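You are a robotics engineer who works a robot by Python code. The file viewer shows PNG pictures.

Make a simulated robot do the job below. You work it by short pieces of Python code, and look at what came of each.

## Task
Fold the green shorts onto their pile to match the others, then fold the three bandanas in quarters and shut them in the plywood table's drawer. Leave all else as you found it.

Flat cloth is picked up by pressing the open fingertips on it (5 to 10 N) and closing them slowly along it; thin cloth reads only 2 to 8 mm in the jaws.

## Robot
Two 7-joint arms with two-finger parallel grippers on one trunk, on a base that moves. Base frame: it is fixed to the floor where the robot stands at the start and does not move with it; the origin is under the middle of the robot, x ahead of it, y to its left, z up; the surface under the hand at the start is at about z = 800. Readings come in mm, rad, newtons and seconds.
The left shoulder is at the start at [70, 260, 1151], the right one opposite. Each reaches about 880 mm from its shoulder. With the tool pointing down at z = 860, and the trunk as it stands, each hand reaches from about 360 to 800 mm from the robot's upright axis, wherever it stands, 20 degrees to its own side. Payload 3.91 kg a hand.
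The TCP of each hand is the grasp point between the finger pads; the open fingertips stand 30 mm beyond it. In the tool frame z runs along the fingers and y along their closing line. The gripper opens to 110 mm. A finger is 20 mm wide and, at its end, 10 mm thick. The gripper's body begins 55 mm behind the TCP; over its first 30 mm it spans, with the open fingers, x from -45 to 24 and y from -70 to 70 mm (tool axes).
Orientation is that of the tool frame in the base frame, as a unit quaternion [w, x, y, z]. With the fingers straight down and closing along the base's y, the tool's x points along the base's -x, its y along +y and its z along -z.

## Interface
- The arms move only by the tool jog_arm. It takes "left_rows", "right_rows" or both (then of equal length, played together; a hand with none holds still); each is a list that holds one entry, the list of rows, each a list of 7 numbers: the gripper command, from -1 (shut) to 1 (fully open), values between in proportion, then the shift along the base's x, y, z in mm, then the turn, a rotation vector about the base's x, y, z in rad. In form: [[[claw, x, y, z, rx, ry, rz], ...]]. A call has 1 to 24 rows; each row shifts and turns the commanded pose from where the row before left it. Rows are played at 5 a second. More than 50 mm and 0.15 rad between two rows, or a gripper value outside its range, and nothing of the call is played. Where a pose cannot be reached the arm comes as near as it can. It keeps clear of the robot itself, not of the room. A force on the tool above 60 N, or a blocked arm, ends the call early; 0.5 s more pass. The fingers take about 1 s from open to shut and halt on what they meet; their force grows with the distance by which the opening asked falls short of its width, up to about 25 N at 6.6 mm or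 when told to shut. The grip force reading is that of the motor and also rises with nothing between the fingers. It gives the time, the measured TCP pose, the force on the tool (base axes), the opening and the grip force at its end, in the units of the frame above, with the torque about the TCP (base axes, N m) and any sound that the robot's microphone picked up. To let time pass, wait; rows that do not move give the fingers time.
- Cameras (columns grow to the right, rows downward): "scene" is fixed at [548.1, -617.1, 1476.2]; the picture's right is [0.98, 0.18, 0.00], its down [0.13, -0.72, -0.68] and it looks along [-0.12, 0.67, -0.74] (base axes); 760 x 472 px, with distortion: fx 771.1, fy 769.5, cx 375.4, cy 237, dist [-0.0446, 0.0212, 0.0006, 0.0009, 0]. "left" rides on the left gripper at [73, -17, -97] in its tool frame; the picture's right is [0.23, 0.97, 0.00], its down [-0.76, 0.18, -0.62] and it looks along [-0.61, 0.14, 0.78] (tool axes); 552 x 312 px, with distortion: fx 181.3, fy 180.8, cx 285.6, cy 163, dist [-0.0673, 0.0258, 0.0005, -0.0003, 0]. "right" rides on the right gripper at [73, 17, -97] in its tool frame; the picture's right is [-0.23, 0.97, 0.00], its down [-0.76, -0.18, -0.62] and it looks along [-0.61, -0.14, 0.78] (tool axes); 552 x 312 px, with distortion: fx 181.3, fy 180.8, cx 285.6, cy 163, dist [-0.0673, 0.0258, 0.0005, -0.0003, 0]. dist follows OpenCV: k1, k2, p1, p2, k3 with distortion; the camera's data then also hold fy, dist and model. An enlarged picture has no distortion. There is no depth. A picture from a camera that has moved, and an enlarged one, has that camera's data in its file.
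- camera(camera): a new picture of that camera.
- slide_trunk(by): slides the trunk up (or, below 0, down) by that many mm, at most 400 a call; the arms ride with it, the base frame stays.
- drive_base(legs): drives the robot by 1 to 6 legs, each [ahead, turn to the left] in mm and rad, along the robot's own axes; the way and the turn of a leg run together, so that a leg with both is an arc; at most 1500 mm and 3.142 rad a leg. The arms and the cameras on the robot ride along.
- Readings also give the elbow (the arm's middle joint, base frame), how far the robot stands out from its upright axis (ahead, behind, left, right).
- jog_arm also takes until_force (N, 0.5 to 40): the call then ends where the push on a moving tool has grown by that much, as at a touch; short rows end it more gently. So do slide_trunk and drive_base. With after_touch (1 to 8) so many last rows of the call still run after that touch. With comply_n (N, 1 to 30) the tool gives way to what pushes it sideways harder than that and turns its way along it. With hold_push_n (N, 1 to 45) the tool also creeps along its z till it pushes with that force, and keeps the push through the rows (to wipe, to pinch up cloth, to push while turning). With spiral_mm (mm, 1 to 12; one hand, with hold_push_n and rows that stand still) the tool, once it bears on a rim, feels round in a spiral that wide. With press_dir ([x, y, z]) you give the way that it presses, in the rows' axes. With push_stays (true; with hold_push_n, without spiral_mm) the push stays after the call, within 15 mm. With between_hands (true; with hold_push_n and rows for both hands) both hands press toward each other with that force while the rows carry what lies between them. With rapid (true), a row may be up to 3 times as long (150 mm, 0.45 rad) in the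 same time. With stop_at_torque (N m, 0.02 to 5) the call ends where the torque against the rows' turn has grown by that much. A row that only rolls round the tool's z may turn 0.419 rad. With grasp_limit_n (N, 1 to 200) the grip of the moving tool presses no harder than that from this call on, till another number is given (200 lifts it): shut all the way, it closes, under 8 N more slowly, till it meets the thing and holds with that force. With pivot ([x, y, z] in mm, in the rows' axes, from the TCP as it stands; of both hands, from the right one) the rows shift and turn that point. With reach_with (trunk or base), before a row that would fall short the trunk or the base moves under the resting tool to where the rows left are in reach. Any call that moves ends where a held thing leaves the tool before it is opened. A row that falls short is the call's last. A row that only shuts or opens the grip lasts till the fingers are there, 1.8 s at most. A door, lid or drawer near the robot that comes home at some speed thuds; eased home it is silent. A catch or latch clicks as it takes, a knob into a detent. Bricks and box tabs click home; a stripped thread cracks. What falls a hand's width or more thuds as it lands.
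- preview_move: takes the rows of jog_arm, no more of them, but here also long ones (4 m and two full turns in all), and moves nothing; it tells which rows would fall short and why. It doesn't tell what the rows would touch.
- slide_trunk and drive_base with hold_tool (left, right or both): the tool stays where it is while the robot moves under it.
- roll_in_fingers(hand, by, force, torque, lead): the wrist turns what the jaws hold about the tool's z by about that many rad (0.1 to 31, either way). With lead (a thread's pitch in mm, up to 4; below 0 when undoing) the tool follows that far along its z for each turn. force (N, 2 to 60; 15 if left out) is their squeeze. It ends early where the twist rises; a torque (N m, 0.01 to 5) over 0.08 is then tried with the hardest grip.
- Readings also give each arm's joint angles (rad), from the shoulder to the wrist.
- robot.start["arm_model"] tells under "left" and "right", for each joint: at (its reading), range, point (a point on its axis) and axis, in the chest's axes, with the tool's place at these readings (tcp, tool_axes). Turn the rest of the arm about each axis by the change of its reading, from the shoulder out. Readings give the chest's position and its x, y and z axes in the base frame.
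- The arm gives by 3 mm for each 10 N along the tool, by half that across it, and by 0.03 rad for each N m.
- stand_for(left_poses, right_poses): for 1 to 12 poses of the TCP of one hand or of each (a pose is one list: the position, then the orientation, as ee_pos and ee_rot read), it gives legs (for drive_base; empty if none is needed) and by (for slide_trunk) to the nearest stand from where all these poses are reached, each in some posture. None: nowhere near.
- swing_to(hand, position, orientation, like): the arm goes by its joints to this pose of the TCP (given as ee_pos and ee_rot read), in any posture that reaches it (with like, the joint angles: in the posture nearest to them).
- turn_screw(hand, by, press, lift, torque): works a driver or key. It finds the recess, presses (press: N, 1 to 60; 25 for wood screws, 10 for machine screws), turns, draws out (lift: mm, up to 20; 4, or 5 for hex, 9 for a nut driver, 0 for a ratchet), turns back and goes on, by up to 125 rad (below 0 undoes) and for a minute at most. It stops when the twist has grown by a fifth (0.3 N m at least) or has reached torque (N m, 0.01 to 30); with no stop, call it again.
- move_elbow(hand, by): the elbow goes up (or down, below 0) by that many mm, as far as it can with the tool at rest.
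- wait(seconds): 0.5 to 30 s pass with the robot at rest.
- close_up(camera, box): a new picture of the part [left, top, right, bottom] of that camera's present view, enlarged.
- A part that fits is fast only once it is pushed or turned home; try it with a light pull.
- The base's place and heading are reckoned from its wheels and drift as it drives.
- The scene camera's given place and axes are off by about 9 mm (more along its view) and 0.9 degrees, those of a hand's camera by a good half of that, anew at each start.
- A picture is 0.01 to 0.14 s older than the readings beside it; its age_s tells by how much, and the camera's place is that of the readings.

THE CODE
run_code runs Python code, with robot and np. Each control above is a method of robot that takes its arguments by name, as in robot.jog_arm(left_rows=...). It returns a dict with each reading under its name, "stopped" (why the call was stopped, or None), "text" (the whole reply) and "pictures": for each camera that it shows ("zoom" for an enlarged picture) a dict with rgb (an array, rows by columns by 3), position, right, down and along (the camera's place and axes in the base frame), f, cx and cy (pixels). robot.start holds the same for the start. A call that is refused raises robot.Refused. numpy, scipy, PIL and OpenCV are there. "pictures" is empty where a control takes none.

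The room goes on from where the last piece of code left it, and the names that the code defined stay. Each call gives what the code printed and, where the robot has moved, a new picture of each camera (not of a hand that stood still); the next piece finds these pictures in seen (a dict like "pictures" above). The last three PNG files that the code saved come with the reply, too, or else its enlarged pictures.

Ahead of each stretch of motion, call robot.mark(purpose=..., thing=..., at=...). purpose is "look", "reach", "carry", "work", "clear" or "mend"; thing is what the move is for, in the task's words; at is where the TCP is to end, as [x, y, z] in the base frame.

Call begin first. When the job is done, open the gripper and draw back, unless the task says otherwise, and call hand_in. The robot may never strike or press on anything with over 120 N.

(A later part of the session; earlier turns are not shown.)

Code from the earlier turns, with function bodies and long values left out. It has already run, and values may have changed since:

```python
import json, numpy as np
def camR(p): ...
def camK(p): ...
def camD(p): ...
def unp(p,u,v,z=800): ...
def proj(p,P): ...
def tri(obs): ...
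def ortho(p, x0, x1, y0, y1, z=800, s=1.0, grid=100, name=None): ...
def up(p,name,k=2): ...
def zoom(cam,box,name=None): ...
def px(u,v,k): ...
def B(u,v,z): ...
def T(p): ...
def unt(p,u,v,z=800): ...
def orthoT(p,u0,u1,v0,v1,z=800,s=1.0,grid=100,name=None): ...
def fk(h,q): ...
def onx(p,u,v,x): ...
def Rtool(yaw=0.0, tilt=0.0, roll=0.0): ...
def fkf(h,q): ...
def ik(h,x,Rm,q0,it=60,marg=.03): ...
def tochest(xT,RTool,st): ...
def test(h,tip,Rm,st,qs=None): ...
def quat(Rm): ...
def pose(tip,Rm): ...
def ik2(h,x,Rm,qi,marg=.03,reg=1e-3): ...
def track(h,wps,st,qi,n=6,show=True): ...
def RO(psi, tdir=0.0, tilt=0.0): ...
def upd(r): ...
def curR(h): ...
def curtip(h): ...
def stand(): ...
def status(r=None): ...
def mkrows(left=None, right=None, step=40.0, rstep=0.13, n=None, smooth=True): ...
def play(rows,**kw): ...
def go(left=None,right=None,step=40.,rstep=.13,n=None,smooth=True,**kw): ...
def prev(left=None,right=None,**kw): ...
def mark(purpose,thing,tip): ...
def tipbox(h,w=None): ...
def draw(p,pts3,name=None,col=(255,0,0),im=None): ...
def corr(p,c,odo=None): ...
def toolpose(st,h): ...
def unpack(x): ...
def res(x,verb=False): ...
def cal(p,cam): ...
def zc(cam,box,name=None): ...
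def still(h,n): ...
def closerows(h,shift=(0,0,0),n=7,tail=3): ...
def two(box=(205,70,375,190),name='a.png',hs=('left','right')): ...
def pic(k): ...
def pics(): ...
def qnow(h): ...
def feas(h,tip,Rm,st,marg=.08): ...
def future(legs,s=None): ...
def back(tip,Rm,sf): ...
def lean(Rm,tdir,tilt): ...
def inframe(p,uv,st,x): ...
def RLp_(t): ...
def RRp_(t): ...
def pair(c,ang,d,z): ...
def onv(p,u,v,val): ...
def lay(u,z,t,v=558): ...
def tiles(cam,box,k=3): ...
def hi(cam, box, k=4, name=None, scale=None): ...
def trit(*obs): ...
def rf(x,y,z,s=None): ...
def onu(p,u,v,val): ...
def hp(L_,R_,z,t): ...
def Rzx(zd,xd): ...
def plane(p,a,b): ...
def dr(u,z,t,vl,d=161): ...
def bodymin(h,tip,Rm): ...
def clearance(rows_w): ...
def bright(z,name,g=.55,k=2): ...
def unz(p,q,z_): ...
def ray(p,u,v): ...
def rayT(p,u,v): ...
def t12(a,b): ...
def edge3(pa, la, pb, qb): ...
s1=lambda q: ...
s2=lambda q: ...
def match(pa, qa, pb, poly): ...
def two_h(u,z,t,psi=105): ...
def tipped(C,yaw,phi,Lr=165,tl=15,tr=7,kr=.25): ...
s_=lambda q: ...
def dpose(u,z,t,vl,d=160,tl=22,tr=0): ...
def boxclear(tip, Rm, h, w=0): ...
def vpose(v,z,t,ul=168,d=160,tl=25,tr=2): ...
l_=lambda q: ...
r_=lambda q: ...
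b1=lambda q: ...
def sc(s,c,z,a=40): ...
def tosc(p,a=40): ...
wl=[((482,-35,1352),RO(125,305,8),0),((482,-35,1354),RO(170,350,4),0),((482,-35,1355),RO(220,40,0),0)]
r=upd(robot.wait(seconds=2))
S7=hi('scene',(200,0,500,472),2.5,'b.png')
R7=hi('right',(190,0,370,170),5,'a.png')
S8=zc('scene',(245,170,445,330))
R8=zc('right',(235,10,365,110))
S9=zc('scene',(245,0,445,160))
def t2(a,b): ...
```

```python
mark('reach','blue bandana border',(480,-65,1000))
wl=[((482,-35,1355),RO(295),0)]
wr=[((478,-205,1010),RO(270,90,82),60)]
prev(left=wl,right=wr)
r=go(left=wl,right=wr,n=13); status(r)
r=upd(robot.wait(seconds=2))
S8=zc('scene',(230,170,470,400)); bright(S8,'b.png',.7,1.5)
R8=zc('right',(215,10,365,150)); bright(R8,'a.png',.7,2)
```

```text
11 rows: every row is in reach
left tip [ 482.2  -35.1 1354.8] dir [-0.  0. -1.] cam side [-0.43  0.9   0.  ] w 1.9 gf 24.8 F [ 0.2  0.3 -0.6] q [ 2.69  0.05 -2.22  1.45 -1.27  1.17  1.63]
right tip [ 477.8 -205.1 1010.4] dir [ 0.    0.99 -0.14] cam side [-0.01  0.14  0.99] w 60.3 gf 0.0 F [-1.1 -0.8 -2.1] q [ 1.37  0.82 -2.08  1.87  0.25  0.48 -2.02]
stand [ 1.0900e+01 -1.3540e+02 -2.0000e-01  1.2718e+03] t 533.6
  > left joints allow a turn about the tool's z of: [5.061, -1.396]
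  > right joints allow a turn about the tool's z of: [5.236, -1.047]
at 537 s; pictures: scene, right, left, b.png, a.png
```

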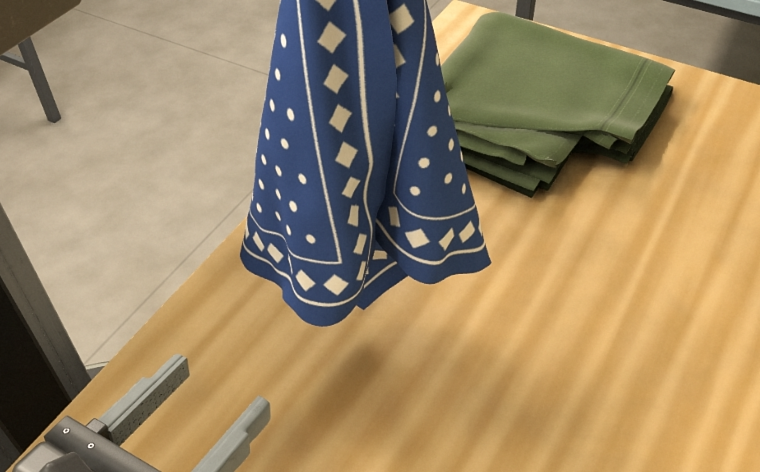

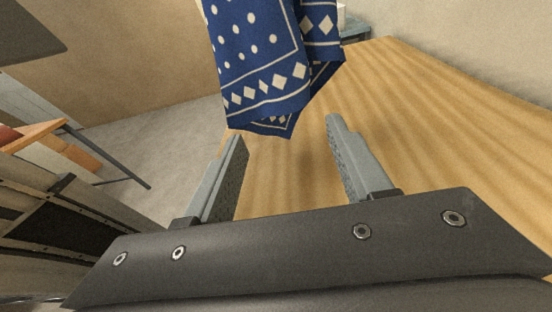

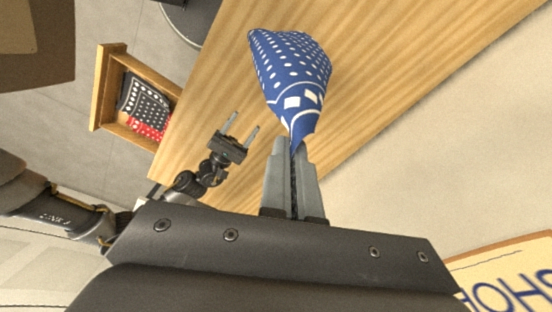

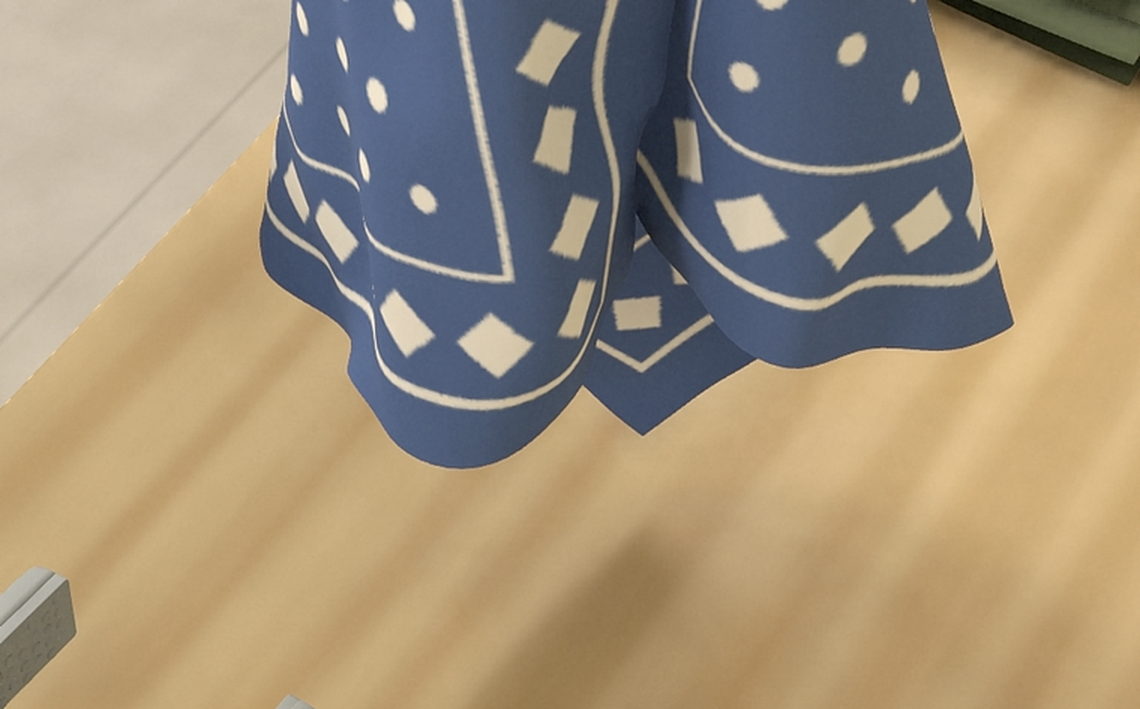

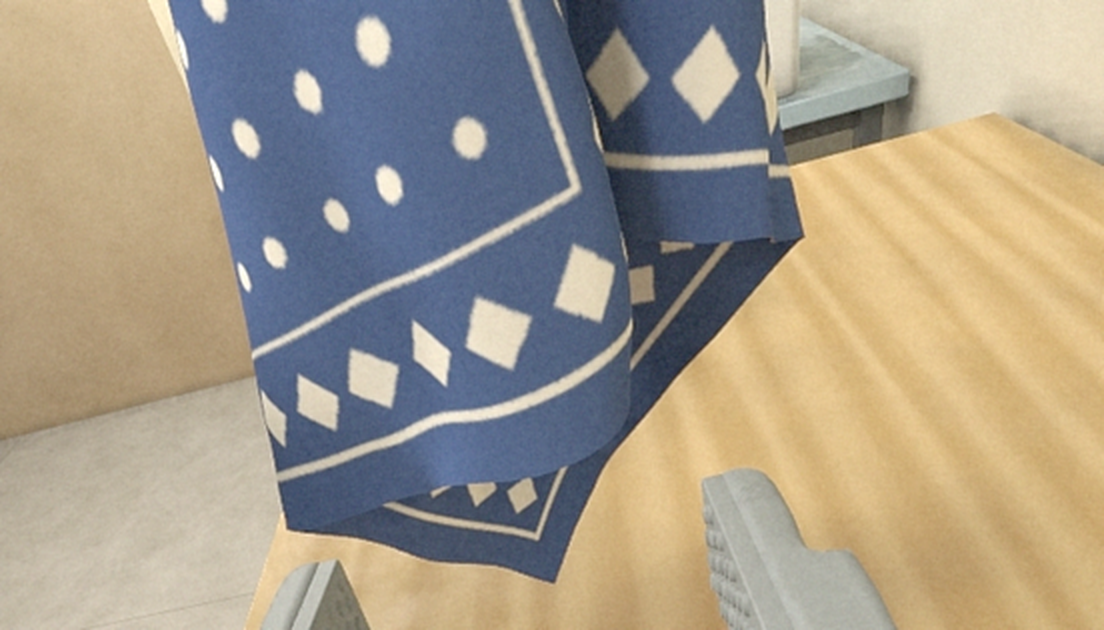

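```python
print('d2',t2((494,346),(586,283)),'d3',t2((407,323),(498,333)),'d4',t2((368,290),(432,352)),'d5',t2((337,231),(373,378)),'inner',t2((511,279),(577,187)))
print('dot',t2((423,199),(470,137)))
print('lobe',t2((752,222),(706,75)),t2((688,150),(618,75)))
print('d1',[unt(S8,577/1.5,308/1.5,z).round() for z in (1005,1012,1020)])
```

```text
d2 (array([ 498.3,  -90.8, 1012.3]), array([0.8, 0.8])) d3 (array([ 472. ,  -91.6, 1005.8]), array([0.5, 0.5])) d4 (array([ 452.6,  -83.9, 1001.3]), array([2.1, 2.1])) d5 (array([427.2, -63.5, 990. ]), array([1.6, 1.6])) inner (array([ 500.3,  -84.6, 1033. ]), array([0.9, 0.9]))
dot (array([ 476.8,  -85.9, 1049.9]), array([0.5, 0.5]))
lobe (array([ 542.9,  -41.2, 1038.8]), array([2.8, 2.8])) (array([ 519.4,  -31.9, 1043.2]), array([2.2, 2.2]))
d1 [array([ 507.,  -65., 1005.]), array([ 511.,  -70., 1012.]), array([ 514.,  -76., 1020.])]
at 537 s; pictures: none, as the robot has not moved
```

```python
Rg=RO(300,120,84)
wr=[((505,-140,1000),RO(290,110,84),76),((500,-100,993),Rg,80),((482.5,-68,991),Rg,80)]
prev(right=wr); track('right',[(w[0],w[1]) for w in wr],stand(),qnow('right'))
r=go(right=wr,step=22); status(r)
S8=zc('scene',(230,170,470,400)); bright(S8,'b.png',.7,1.5)
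R8=zc('right',(195,50,385,210)); bright(R8,'a.png',.7,2)
```

```text
5 rows: every row is in reach
right [ 505 -140 1000] err 0 worst 0 [ 1.34  0.5  -2.02  1.43  0.22  0.94 -1.94] elbow [ 403. -416.  -92.]
right [ 500 -100  993] err 0 worst 0 [ 1.33  0.33 -2.02  1.23  0.2   1.13 -1.93] elbow [ 423. -355. -102.]
right [482. -68. 991.] err 0 worst 0 [ 1.32  0.29 -2.02  1.28  0.2   1.04 -1.93] elbow [ 426. -340. -104.]
left tip [ 482.   -34.8 1354.9] dir [-0.  0. -1.] cam side [-0.42  0.91  0.  ] w 1.9 gf 25.0 F [ 0.5  0.3 -0.4] q [ 2.69  0.05 -2.22  1.45 -1.27  1.17  1.62]
right tip [482.4 -67.1 991.1] dir [-0.5   0.86 -0.1 ] cam side [-0.05  0.09  0.99] w 79.4 gf 0.1 F [-1.5  0.1 -1.6] q [ 1.32  0.28 -2.01  1.27  0.18  1.04 -1.93]
stand [ 1.0900e+01 -1.3540e+02 -2.0000e-01  1.2718e+03] t 540.8
  > right joints allow a turn about the tool's z of: [5.934, -1.571]
at 541 s; pictures: scene, right, b.png, a.png
```

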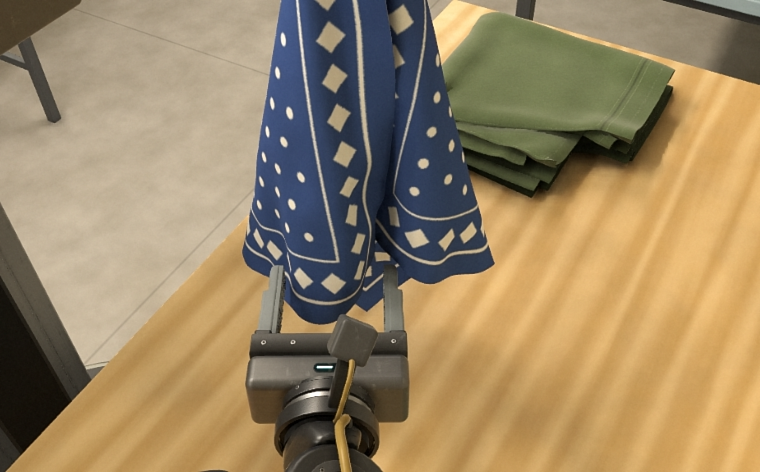

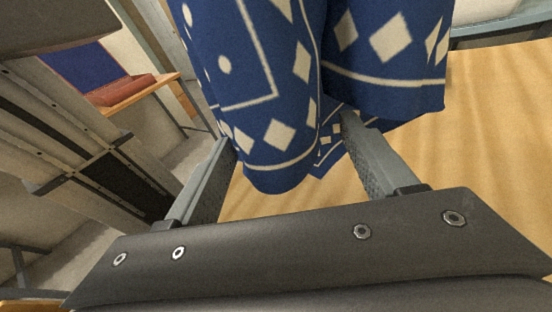

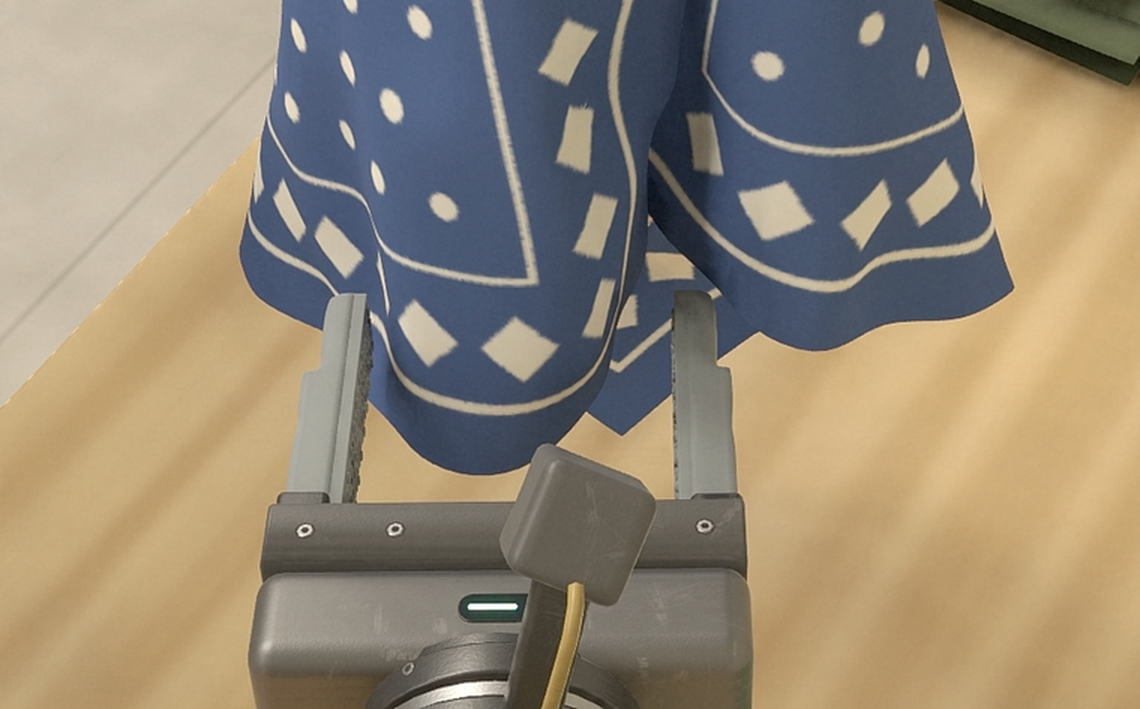

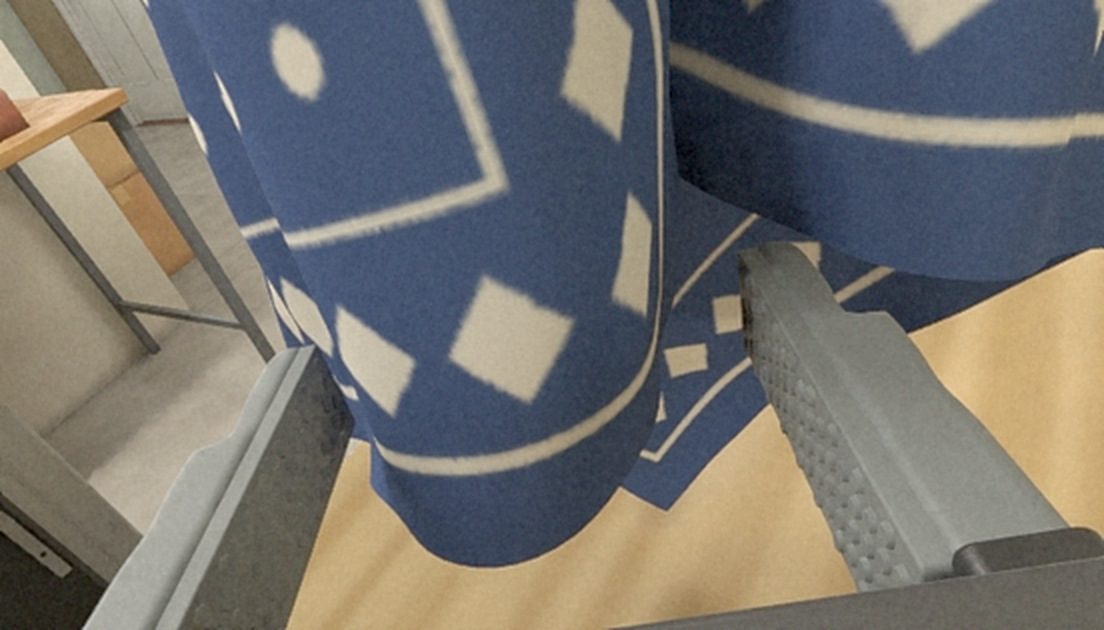

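```python
r=go(right=[((482,-74,990),Rg,58),((481,-76,990),Rg,14)],n=6)
r=play({'right':[[-1,0,0,0,0,0,0]]*2}); status(r)
S8=zc('scene',(230,170,470,400)); bright(S8,'b.png',.7,1.5)
R8=zc('right',(195,50,385,210)); bright(R8,'a.png',.7,2)
```

```text
left tip [ 482.1  -35.1 1354.9] dir [-0.  0. -1.] cam side [-0.42  0.91  0.  ] w 1.9 gf 25.2 F [ 0.4  0.4 -0.5] q [ 2.69  0.05 -2.22  1.45 -1.27  1.17  1.62]
right tip [481.  -76.5 990.4] dir [-0.5   0.86 -0.1 ] cam side [-0.05  0.09  0.99] w 2.3 gf 25.5 F [-1.6 -0.3 -1.5] q [ 1.32  0.3  -2.02  1.29  0.19  1.04 -1.94]
stand [ 1.0900e+01 -1.3540e+02 -2.0000e-01  1.2718e+03] t 543.8
  > right joints allow a turn about the tool's z of: [5.934, -1.571]
at 545 s; pictures: scene, right, b.png, a.png
```

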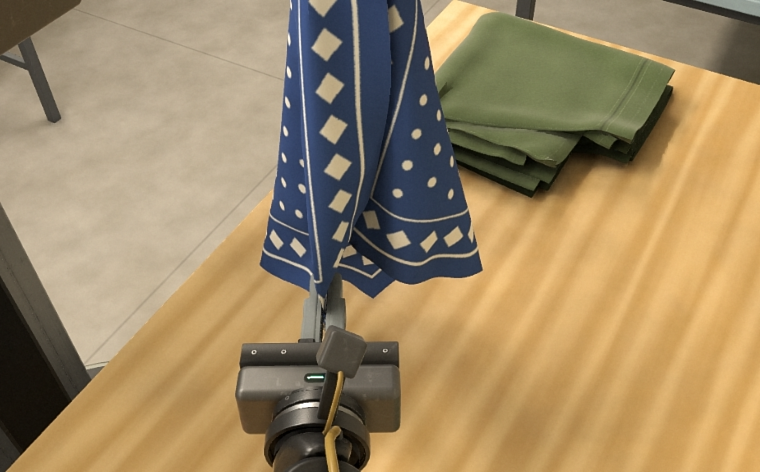

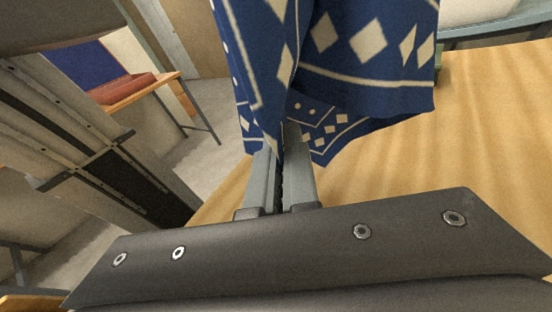

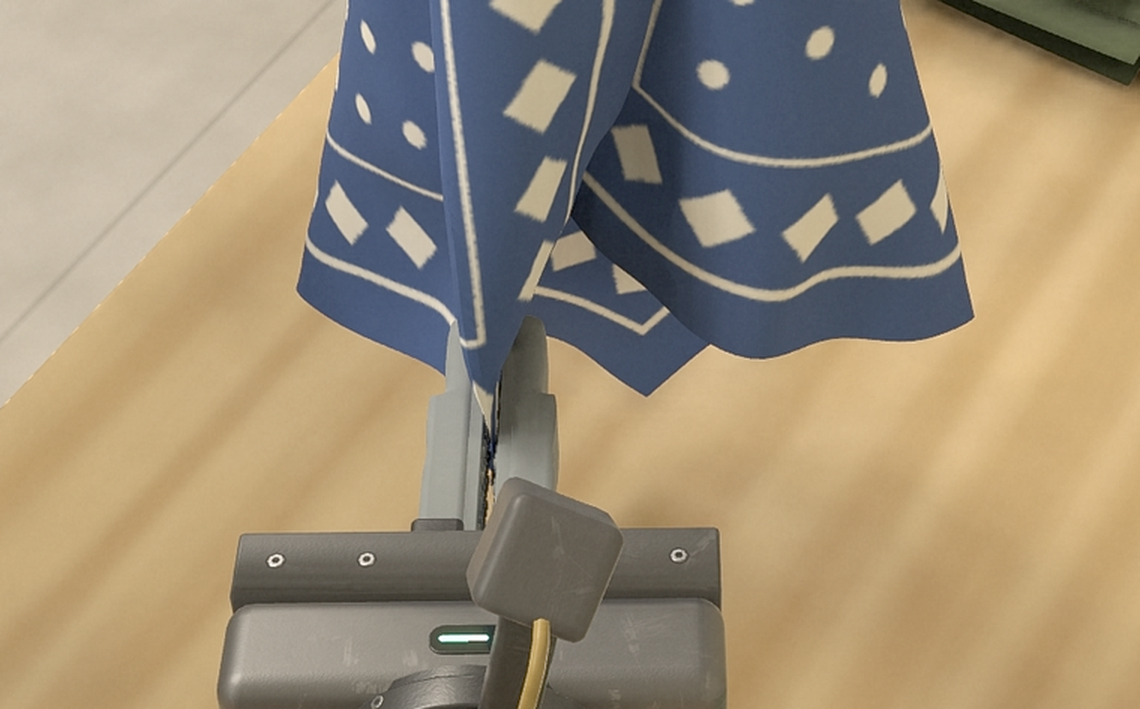

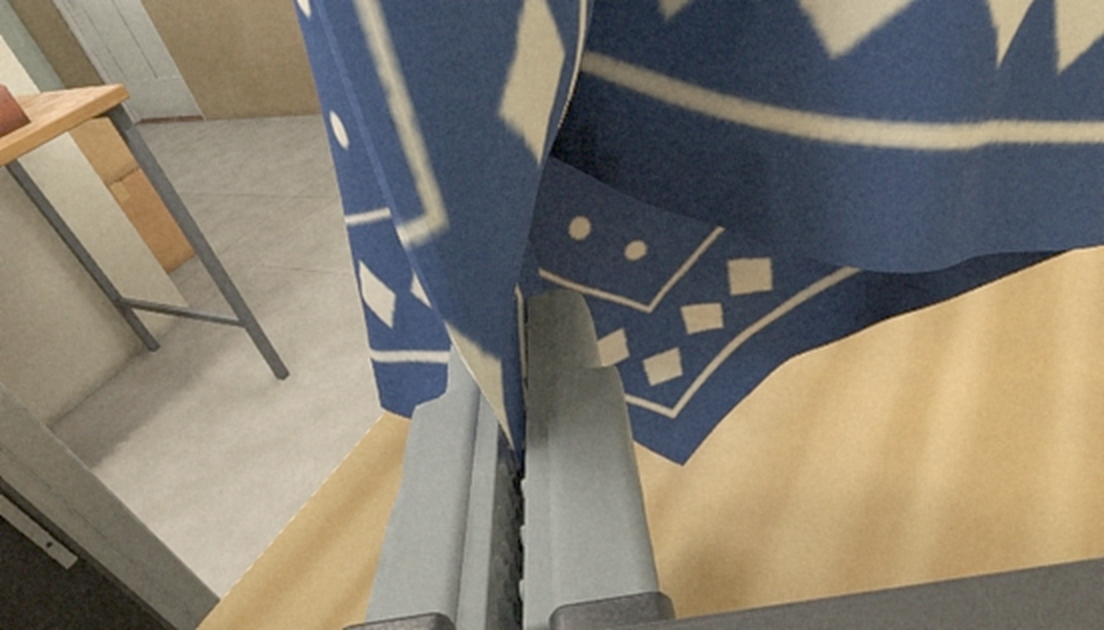

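```python
mark('work','blue bandana',(420,-232,1175))
wl=[((465,10,1335),RO(287,270,10),0),((440,65,1295),RO(278,270,22),0),((420,110,1255),RO(270,270,35),0)]
wr=[((465,-150,1025),RO(290,110,65),0),((440,-215,1085),RO(280,100,42),0),((420,-232,1175),RO(270,90,20),0)]
for a,b in zip(wl,wr): print(np.linalg.norm(np.array(a[0])-b[0]))
prev(left=wl,right=wr)
track('left',[(w[0],w[1]) for w in wl],stand(),qnow('left')); track('right',[(w[0],w[1]) for w in wr],stand(),qnow('right'));
```

```text
348.85527085024813
350.0
351.2321169824878
10 rows: every row is in reach
left [ 465   10 1335] err 0 worst 0 [ 2.65  0.37 -2.07  1.71 -1.16  1.01  1.68] elbow [255. 372. 312.]
left [ 440   65 1295] err 0 worst 0 [ 2.6   0.72 -2.04  1.97 -1.02  0.89  1.62] elbow [237. 490. 252.]
left [ 420  110 1255] err 0 worst 0 [ 2.56  1.04 -2.07  2.11 -0.93  0.83  1.43] elbow [201. 572. 172.]
right [ 465 -150 1025] err 0 worst 0 [ 1.67  0.54 -2.19  1.79 -0.    0.62 -1.96] elbow [ 407. -434.   15.]
right [ 440 -215 1085] err 0 worst 0 [ 2.09  0.63 -2.25  2.14 -0.32  0.35 -1.72] elbow [ 357. -464.  141.]
right [ 420 -232 1175] err 0 worst 0 [ 2.47  0.46 -2.18  2.21 -0.59  0.48 -1.28] elbow [ 301. -405.  264.]
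at 545 s; pictures: scene
```

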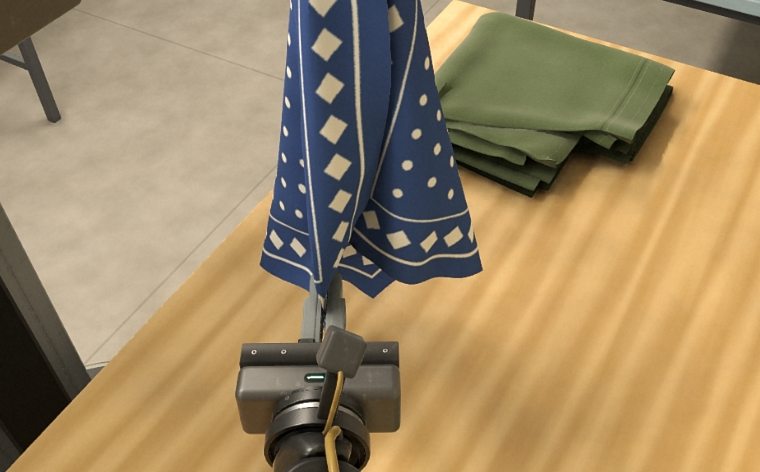

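```python
wl=[((465,10,1352),RO(287,270,10),0),((440,65,1315),RO(278,270,22),0),((420,113,1255),RO(270,270,35),0)]
wr=[((465,-150,1042),RO(290,110,65),0),((440,-215,1105),RO(280,100,42),0),((420,-232,1175),RO(270,90,20),0)]
r=go(left=wl,right=wr,n=13); status(r)
r=upd(robot.wait(seconds=1))
P=pics(); bright(P['scene'],'b.png',.7,1.5)
```

```text
left tip [ 419.9  113.9 1254.7] dir [ 0.   -0.58 -0.82] cam side [-0.    0.82 -0.58] w 1.9 gf 25.2 F [ 0.1  0.1 -1.2] q [ 2.55  1.05 -2.06  2.1  -0.96  0.84  1.4 ]
right tip [ 419.8 -231.6 1174.4] dir [ 0.    0.34 -0.94] cam side [-0.    0.94  0.34] w 2.5 gf 24.9 F [-0.6  0.7 -0.9] q [ 2.41  0.48 -2.06  2.21 -0.69  0.47 -1.28]
stand [ 1.0900e+01 -1.3540e+02 -2.0000e-01  1.2715e+03] t 548.4
  > left joints allow a turn about the tool's z of: [4.363, -1.571]
  > right joints allow a turn about the tool's z of: [4.189, -1.745]
at 550 s; pictures: scene, right, left, b.png
```

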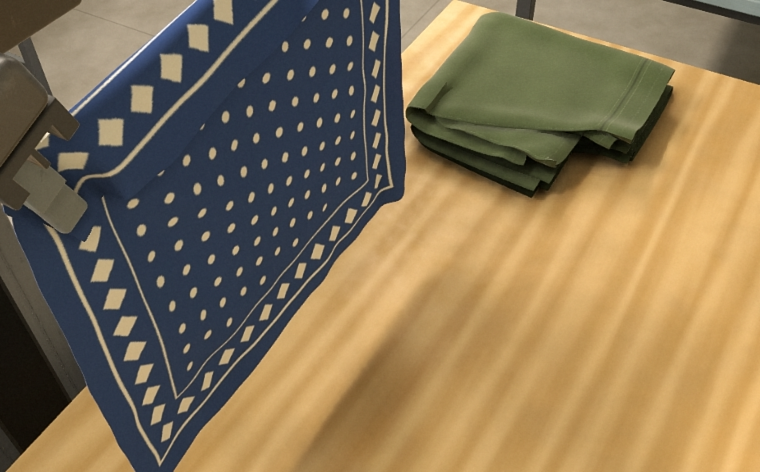

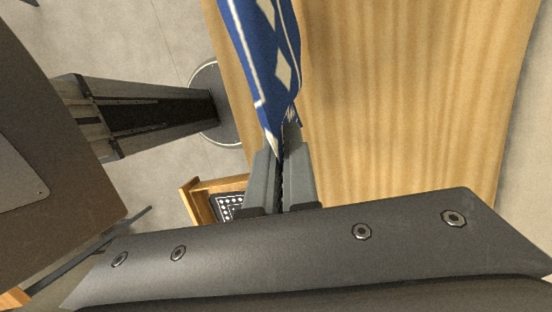

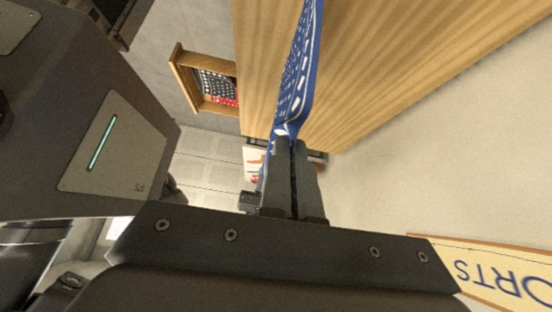

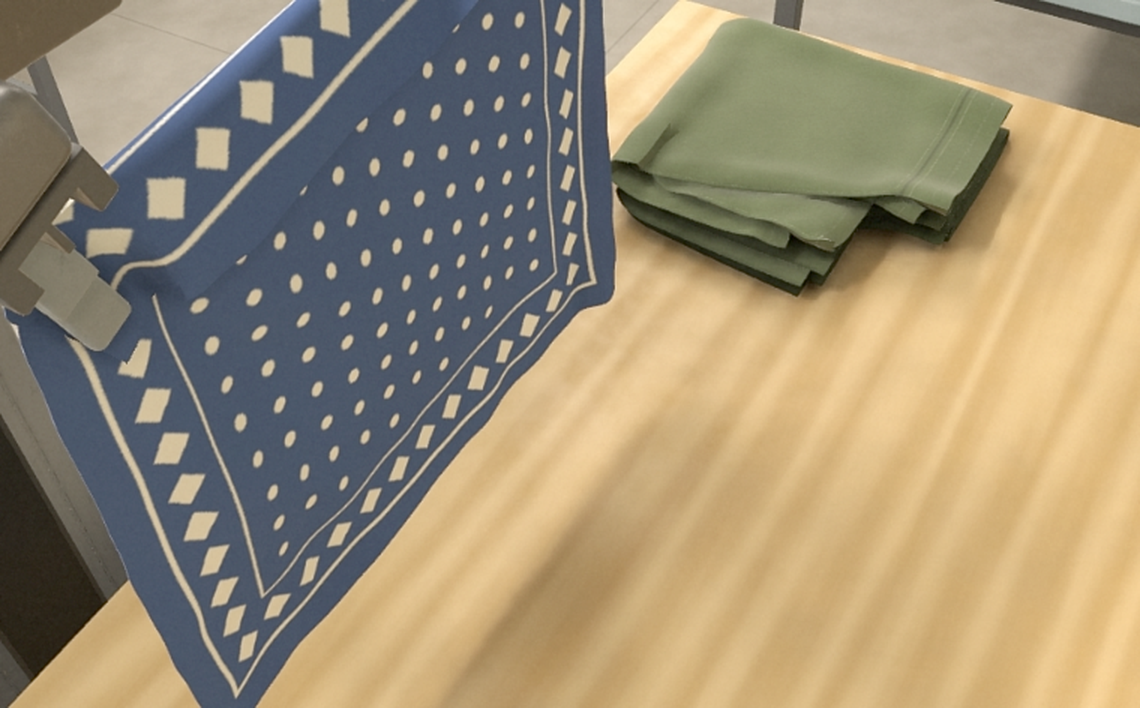

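```python
def unu(p,x,y,u):
    o=T(p['position']); a=unt(p,x,y,800); t=(u-o[0])/(a[0]-o[0]); return o+t*(a-o)
for q in [(613,303),(595,283),(237,693),(262,598),(555,273)]: print(q,unu(P['scene'],q[0]/1.5,q[1]/1.5,420).round())
def lay(ul,zl,ur,zr,t,vl=113,vr=-232,tl=35,tr=20):
    return ((ul,vl,zl),lean(RO(270,270,tl),0,t),0),((ur,vr,zr),lean(RO(270,90,tr),0,t),0)
W=[lay(385,1225,385,1143,0),lay(400,1185,400,1103,3),lay(470,1130,468,1046,10),lay(570,1030,560,955,18),lay(670,925,640,880,25),lay(745,850,680,830,30),lay(775,818,690,812,32,tl=25,tr=12)]
wl=[w[0] for w in W]; wr=[w[1] for w in W]
prev(left=wl,right=wr)
track('left',[(w[0],w[1]) for w in wl],stand(),qnow('left')); track('right',[(w[0],w[1]) for w in wr],stand(),qnow('right'));
```

```text
(613, 303) [420. 203. 808.]
(595, 283) [420. 171. 857.]
(237, 693) [ 420. -236.  880.]
(262, 598) [ 420. -200.  929.]
(555, 273) [420. 111. 917.]
16 rows: every row is in reach
left [ 385  113 1225] err 0 worst 0 [ 2.55  1.13 -2.06  2.27 -0.93  0.77  1.48] elbow [184. 592. 146.]
left [ 400  113 1185] err 0 worst 0 [ 2.47  1.15 -2.1   2.3  -0.89  0.62  1.41] elbow [193. 595. 130.]
left [ 470  113 1130] err 0 worst 0 [ 2.28  1.08 -2.16  2.18 -0.77  0.41  1.2 ] elbow [233. 583. 116.]
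left [ 570  113 1030] err 0 worst 0 [ 1.95  0.95 -2.22  1.89 -0.52  0.24  0.92] elbow [301. 553.  72.]
left [670 113 925] err 0 worst 0 [ 1.63  0.75 -2.21  1.45 -0.25  0.28  0.74] elbow [364. 500.  -1.]
left [745 113 850] err 0 worst 0 [ 1.38  0.54 -2.17  0.94 -0.09  0.46  0.67] elbow [399. 432. -80.]
left [775 113 818] err 0 worst 0 [ 1.34  0.41 -2.21  0.8  -0.14  0.33  0.69] elbow [413. 390. -98.]
right [ 385 -232 1143] err 0 worst 0 [ 2.37  0.5  -2.07  2.36 -0.67  0.34 -1.2 ] elbow [ 320. -416.  239.]
right [ 400 -232 1103] err 0 worst 0 [ 2.28  0.47 -2.11  2.37 -0.67  0.17 -1.26] elbow [ 345. -406.  217.]
right [ 468 -232 1046] err 0 worst 0 [ 2.12  0.43 -2.19  2.23 -0.66 -0.03 -1.46] elbow [ 381. -395.  170.]
right [ 560 -232  955] err 0 worst 0 [ 1.87  0.38 -2.28  1.93 -0.54 -0.19 -1.75] elbow [ 419. -379.   89.]
right [ 640 -232  880] err 0 worst 0 [ 1.67  0.31 -2.33  1.6  -0.37 -0.22 -1.98] elbow [ 437. -356.   16.]
right [ 680 -232  830] err 0 worst 0 [ 1.54  0.26 -2.36  1.39 -0.24 -0.22 -2.09] elbow [ 440. -336.  -35.]
right [ 690 -232  812] err 0 worst 0 [ 1.51  0.17 -2.37  1.32 -0.37 -0.32 -2.02] elbow [ 445. -301.  -45.]
at 550 s; pictures: scene
```

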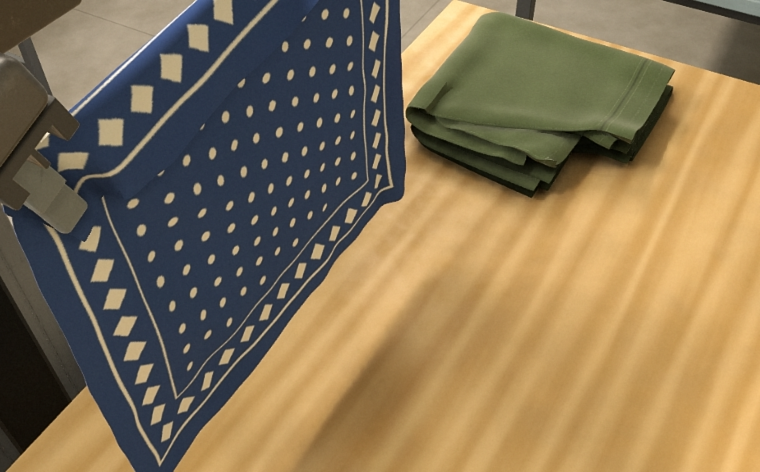

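```python
L9=hi('left',(230,0,370,170),5,'a.png'); bright(L9,'a.png',.7,1)
S9=zc('scene',(330,110,450,240)); bright(S9,'b.png',.7,1.5)
```

```text
at 550 s; pictures: a.png, b.png
```

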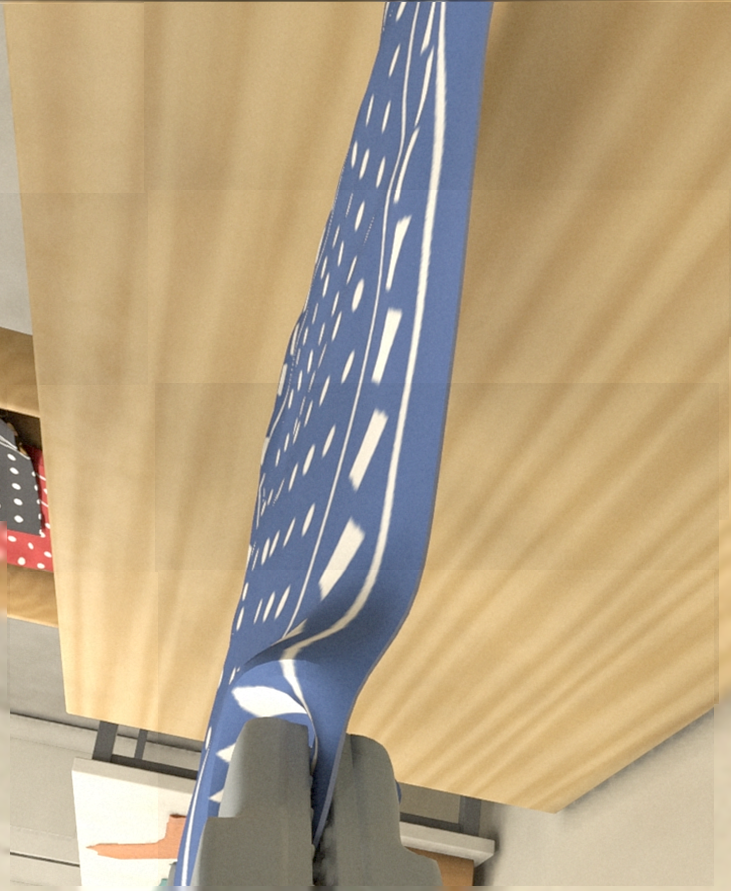

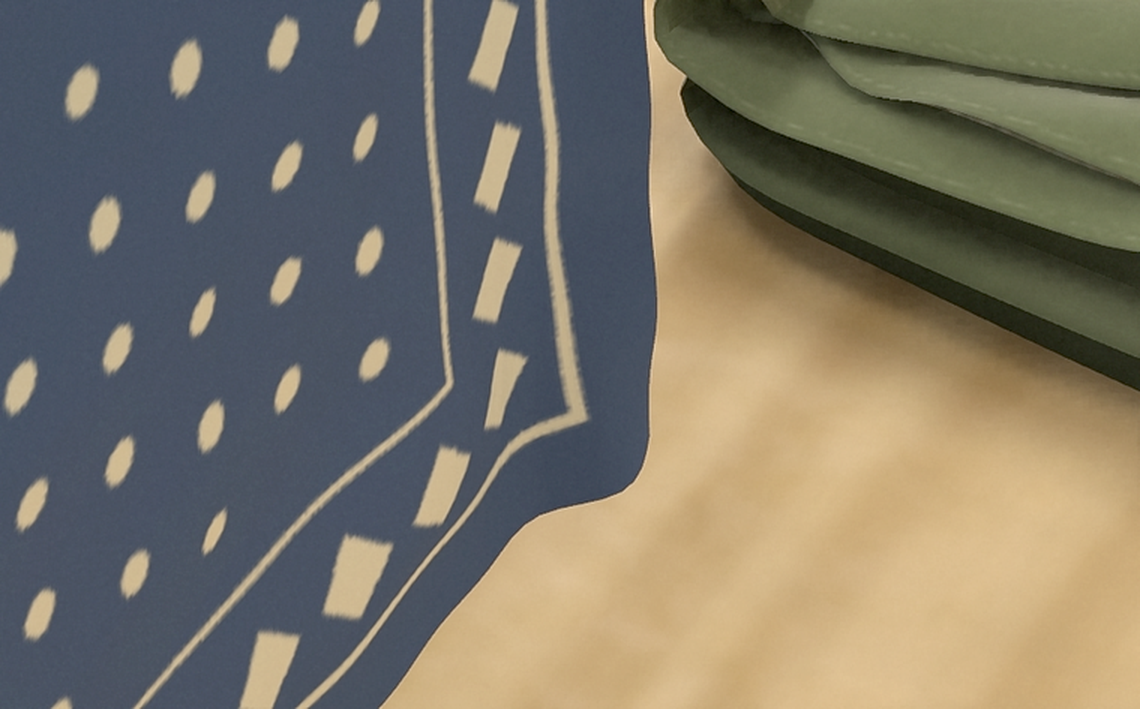

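```python
W=[lay(365,1215,365,1133,0),lay(450,1152,450,1070,5),lay(550,1058,545,978,14),lay(655,953,632,888,22),lay(745,862,686,832,28),lay(783,820,699,813,30,tl=25,tr=12)]
wl=[w[0] for w in W]; wr=[w[1] for w in W]
for a,b in zip(wl,wr): print(round(np.linalg.norm(np.array(a[0])-b[0])),end=' ')
p=prev(left=wl,right=wr)
if 'every row is in reach' in p['text']:
    mark('carry','blue bandana',(783,113,820))
    r=go(left=wl,right=wr,n=20); status(r)
    P=pics(); orthoT(P['scene'],300,900,-350,300,800,1.5,100,'b.png')
```

```text
355 355 354 352 351 355 17 rows: every row is in reach
left tip [783.  111.8 819.4] dir [ 0.45 -0.43 -0.78] cam side [ 0.21  0.9  -0.37] w 1.9 gf 25.2 F [-1.2 -3.2 -0.7] q [ 1.32  0.37 -2.14  0.66 -0.23  0.43  0.64]
right tip [ 699.9 -231.1  813.7] dir [ 0.49  0.21 -0.85] cam side [-0.1   0.98  0.18] w 2.5 gf 24.7 F [ 1.   2.9 -0.8] q [ 1.45  0.2  -2.2   1.24 -0.49 -0.28 -2.13]
stand [ 1.0900e+01 -1.3540e+02 -2.0000e-01  1.2702e+03] t 554.5
  > left joints allow a turn about the tool's z of: [4.014, -3.142]
  > right joints allow a turn about the tool's z of: [6.283, -1.047]
at 555 s; pictures: scene, right, left, b.png
```

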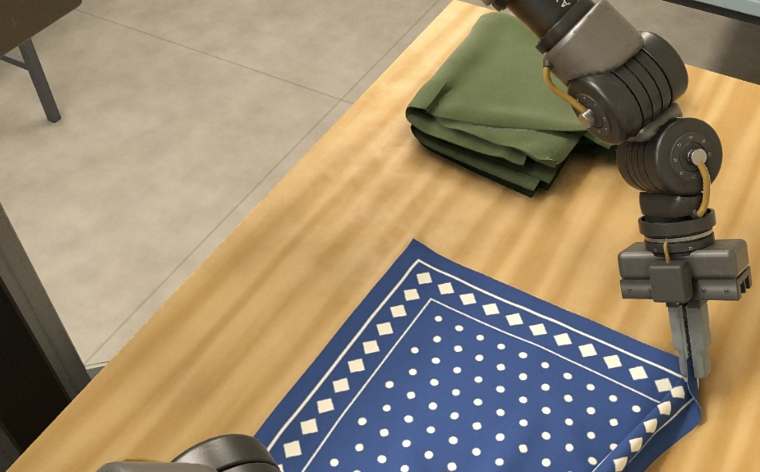

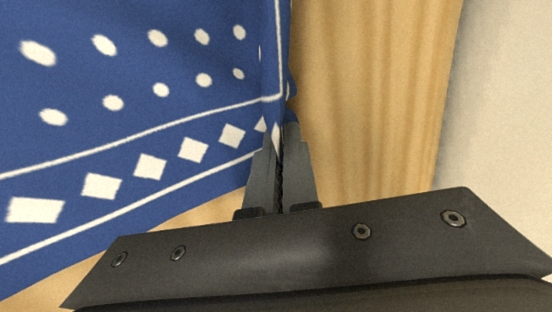

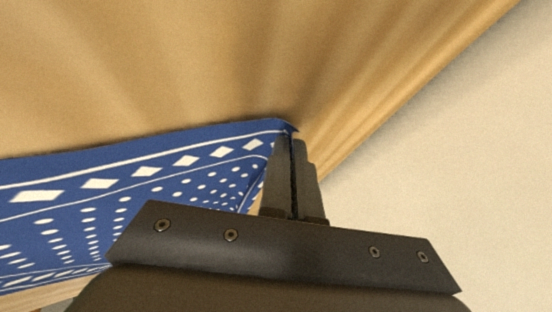

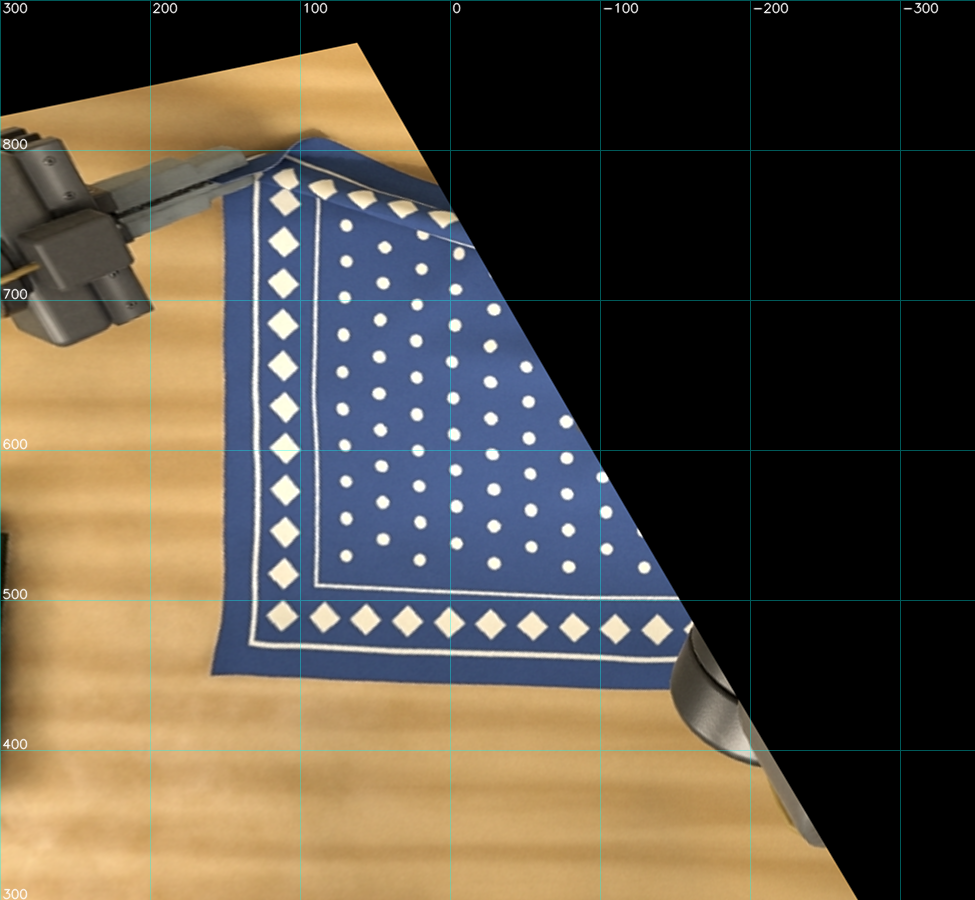

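```python
RL=curR('left'); RR=curR('right'); tl=curtip('left'); tr=curtip('right')
mark('clear','blue bandana',(770,120,860))
wl=[(tl+[0,-3,-2],RL,20),(tl+[-8,8,25],RL,26),(tl+[-25,12,65],RL,34)]
wr=[(tr+[0,0,0],RR,20),(tr+[-12,-6,28],RR,26),(tr+[-32,-14,70],RR,34)]
r=go(left=wl,right=wr,n=7)
mark('reach','blue bandana',(462,-54,802))
wl=[((620,50,915),RO(222,0,15),48),((462,-54,862),RO(178),54)]
wr=[((560,-265,1000),RO(262,60,52),40),((425,-255,1105),RO(253,73,84),48)]
p=prev(left=wl,right=wr)
if 'every row is in reach' in p['text']:
    r=go(left=wl,right=wr); status(r)
    P=pics(); orthoT(P['scene'],300,900,-350,300,800,1.5,100,'b.png')
    L9=hi('left',(130,0,450,220),3,'a.png'); bright(L9,'a.png',.8,1)
```

```text
14 rows: every row is in reach
left tip [461.8 -53.9 862.6] dir [-0.  0. -1.] cam side [ 1.   -0.03 -0.  ] w 55.0 gf 0.0 F [ 0.2  0.5 -0.4] q [ 1.68  0.11 -2.19  1.83 -0.95 -0.03  0.07]
right tip [ 425.6 -255.3 1105.1] dir [ 0.29  0.95 -0.11] cam side [0.04 0.11 0.99] w 48.7 gf 0.1 F [-0.9 -1.  -2.1] q [ 1.38  1.17 -1.95  2.37  0.19  0.08 -2.02]
stand [ 1.090e+01 -1.354e+02 -2.000e-01  1.271e+03] t 561.2
  > left joints allow a turn about the tool's z of: [3.142, -2.967]
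  > right joints allow a turn about the tool's z of: [4.887, -0.873]
at 561 s; pictures: scene, right, left, b.png, a.png
```

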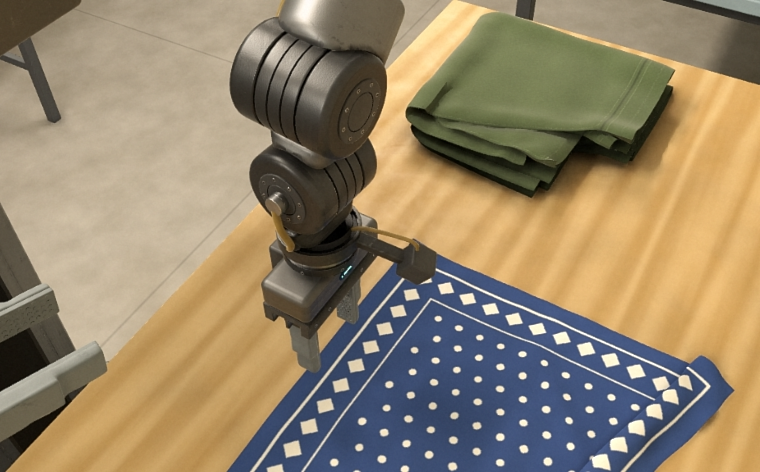

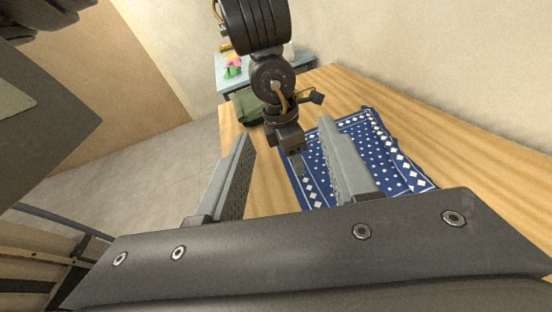

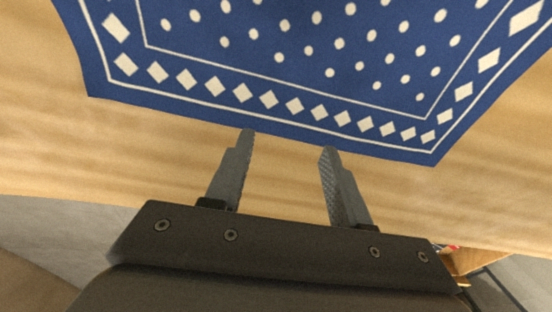

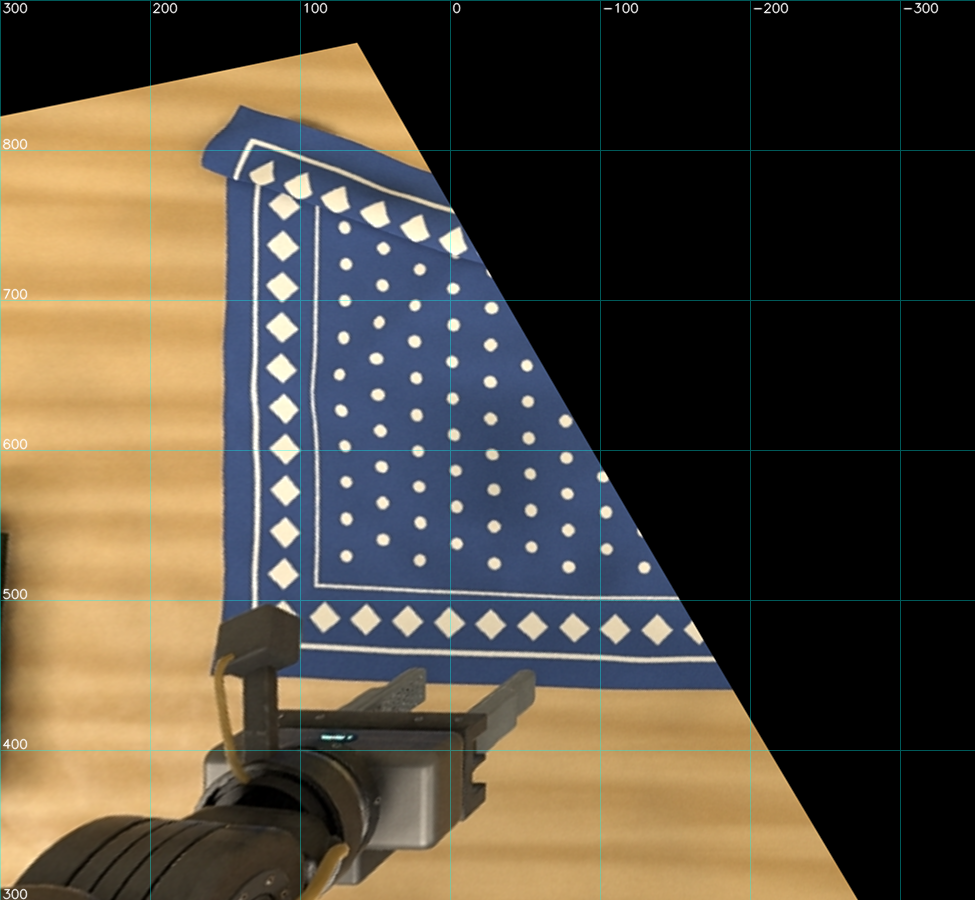

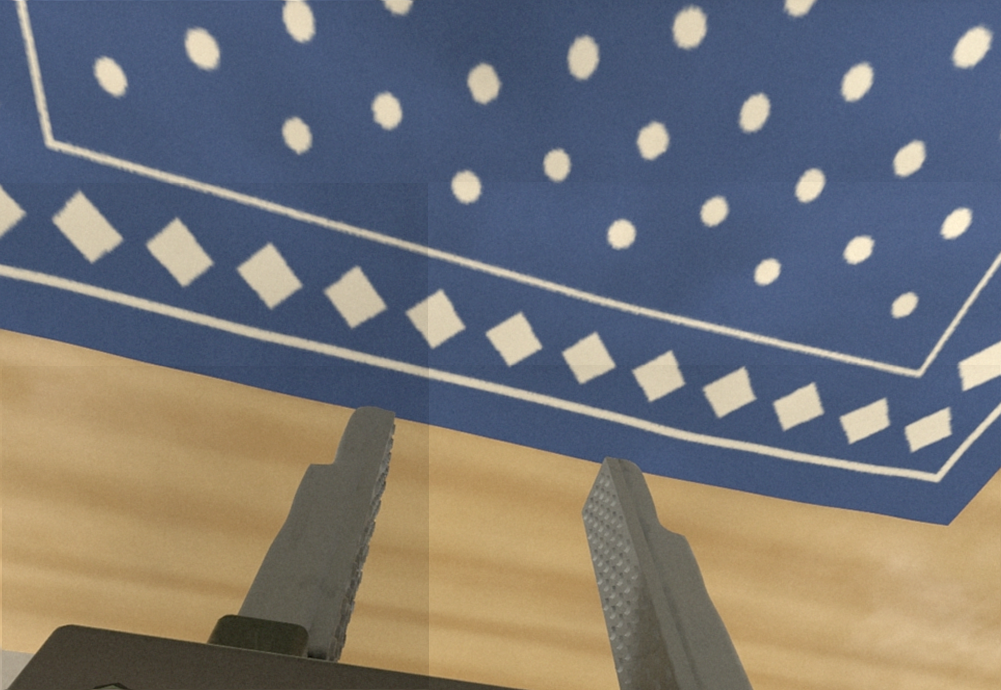

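```python
for q in [(928,429),(588,358),(513,339),(436,318),(87,227),(948,524),(505,442)]: print(q,unt(L9,*q,801.5).round(1))
print(unt(P['left'],87,96,801.5), unt(P['left'],126,65,801.5))
```

```text
(928, 429) [ 471.6 -221.9  801.5]
(588, 358) [472.8 -85.9 801.5]
(513, 339) [474.1 -58.6 801.5]
(436, 318) [476.  -31.7 801.5]
(87, 227) [482.1  76.4 801.5]
(948, 524) [ 432.  -262.8  801.5]
(505, 442) [433.7 -64.8 801.5]
[444.08335467 154.03088618 801.5       ] [483.01351273 104.31596832 801.5       ]
at 561 s; pictures: none, as the robot has not moved
```

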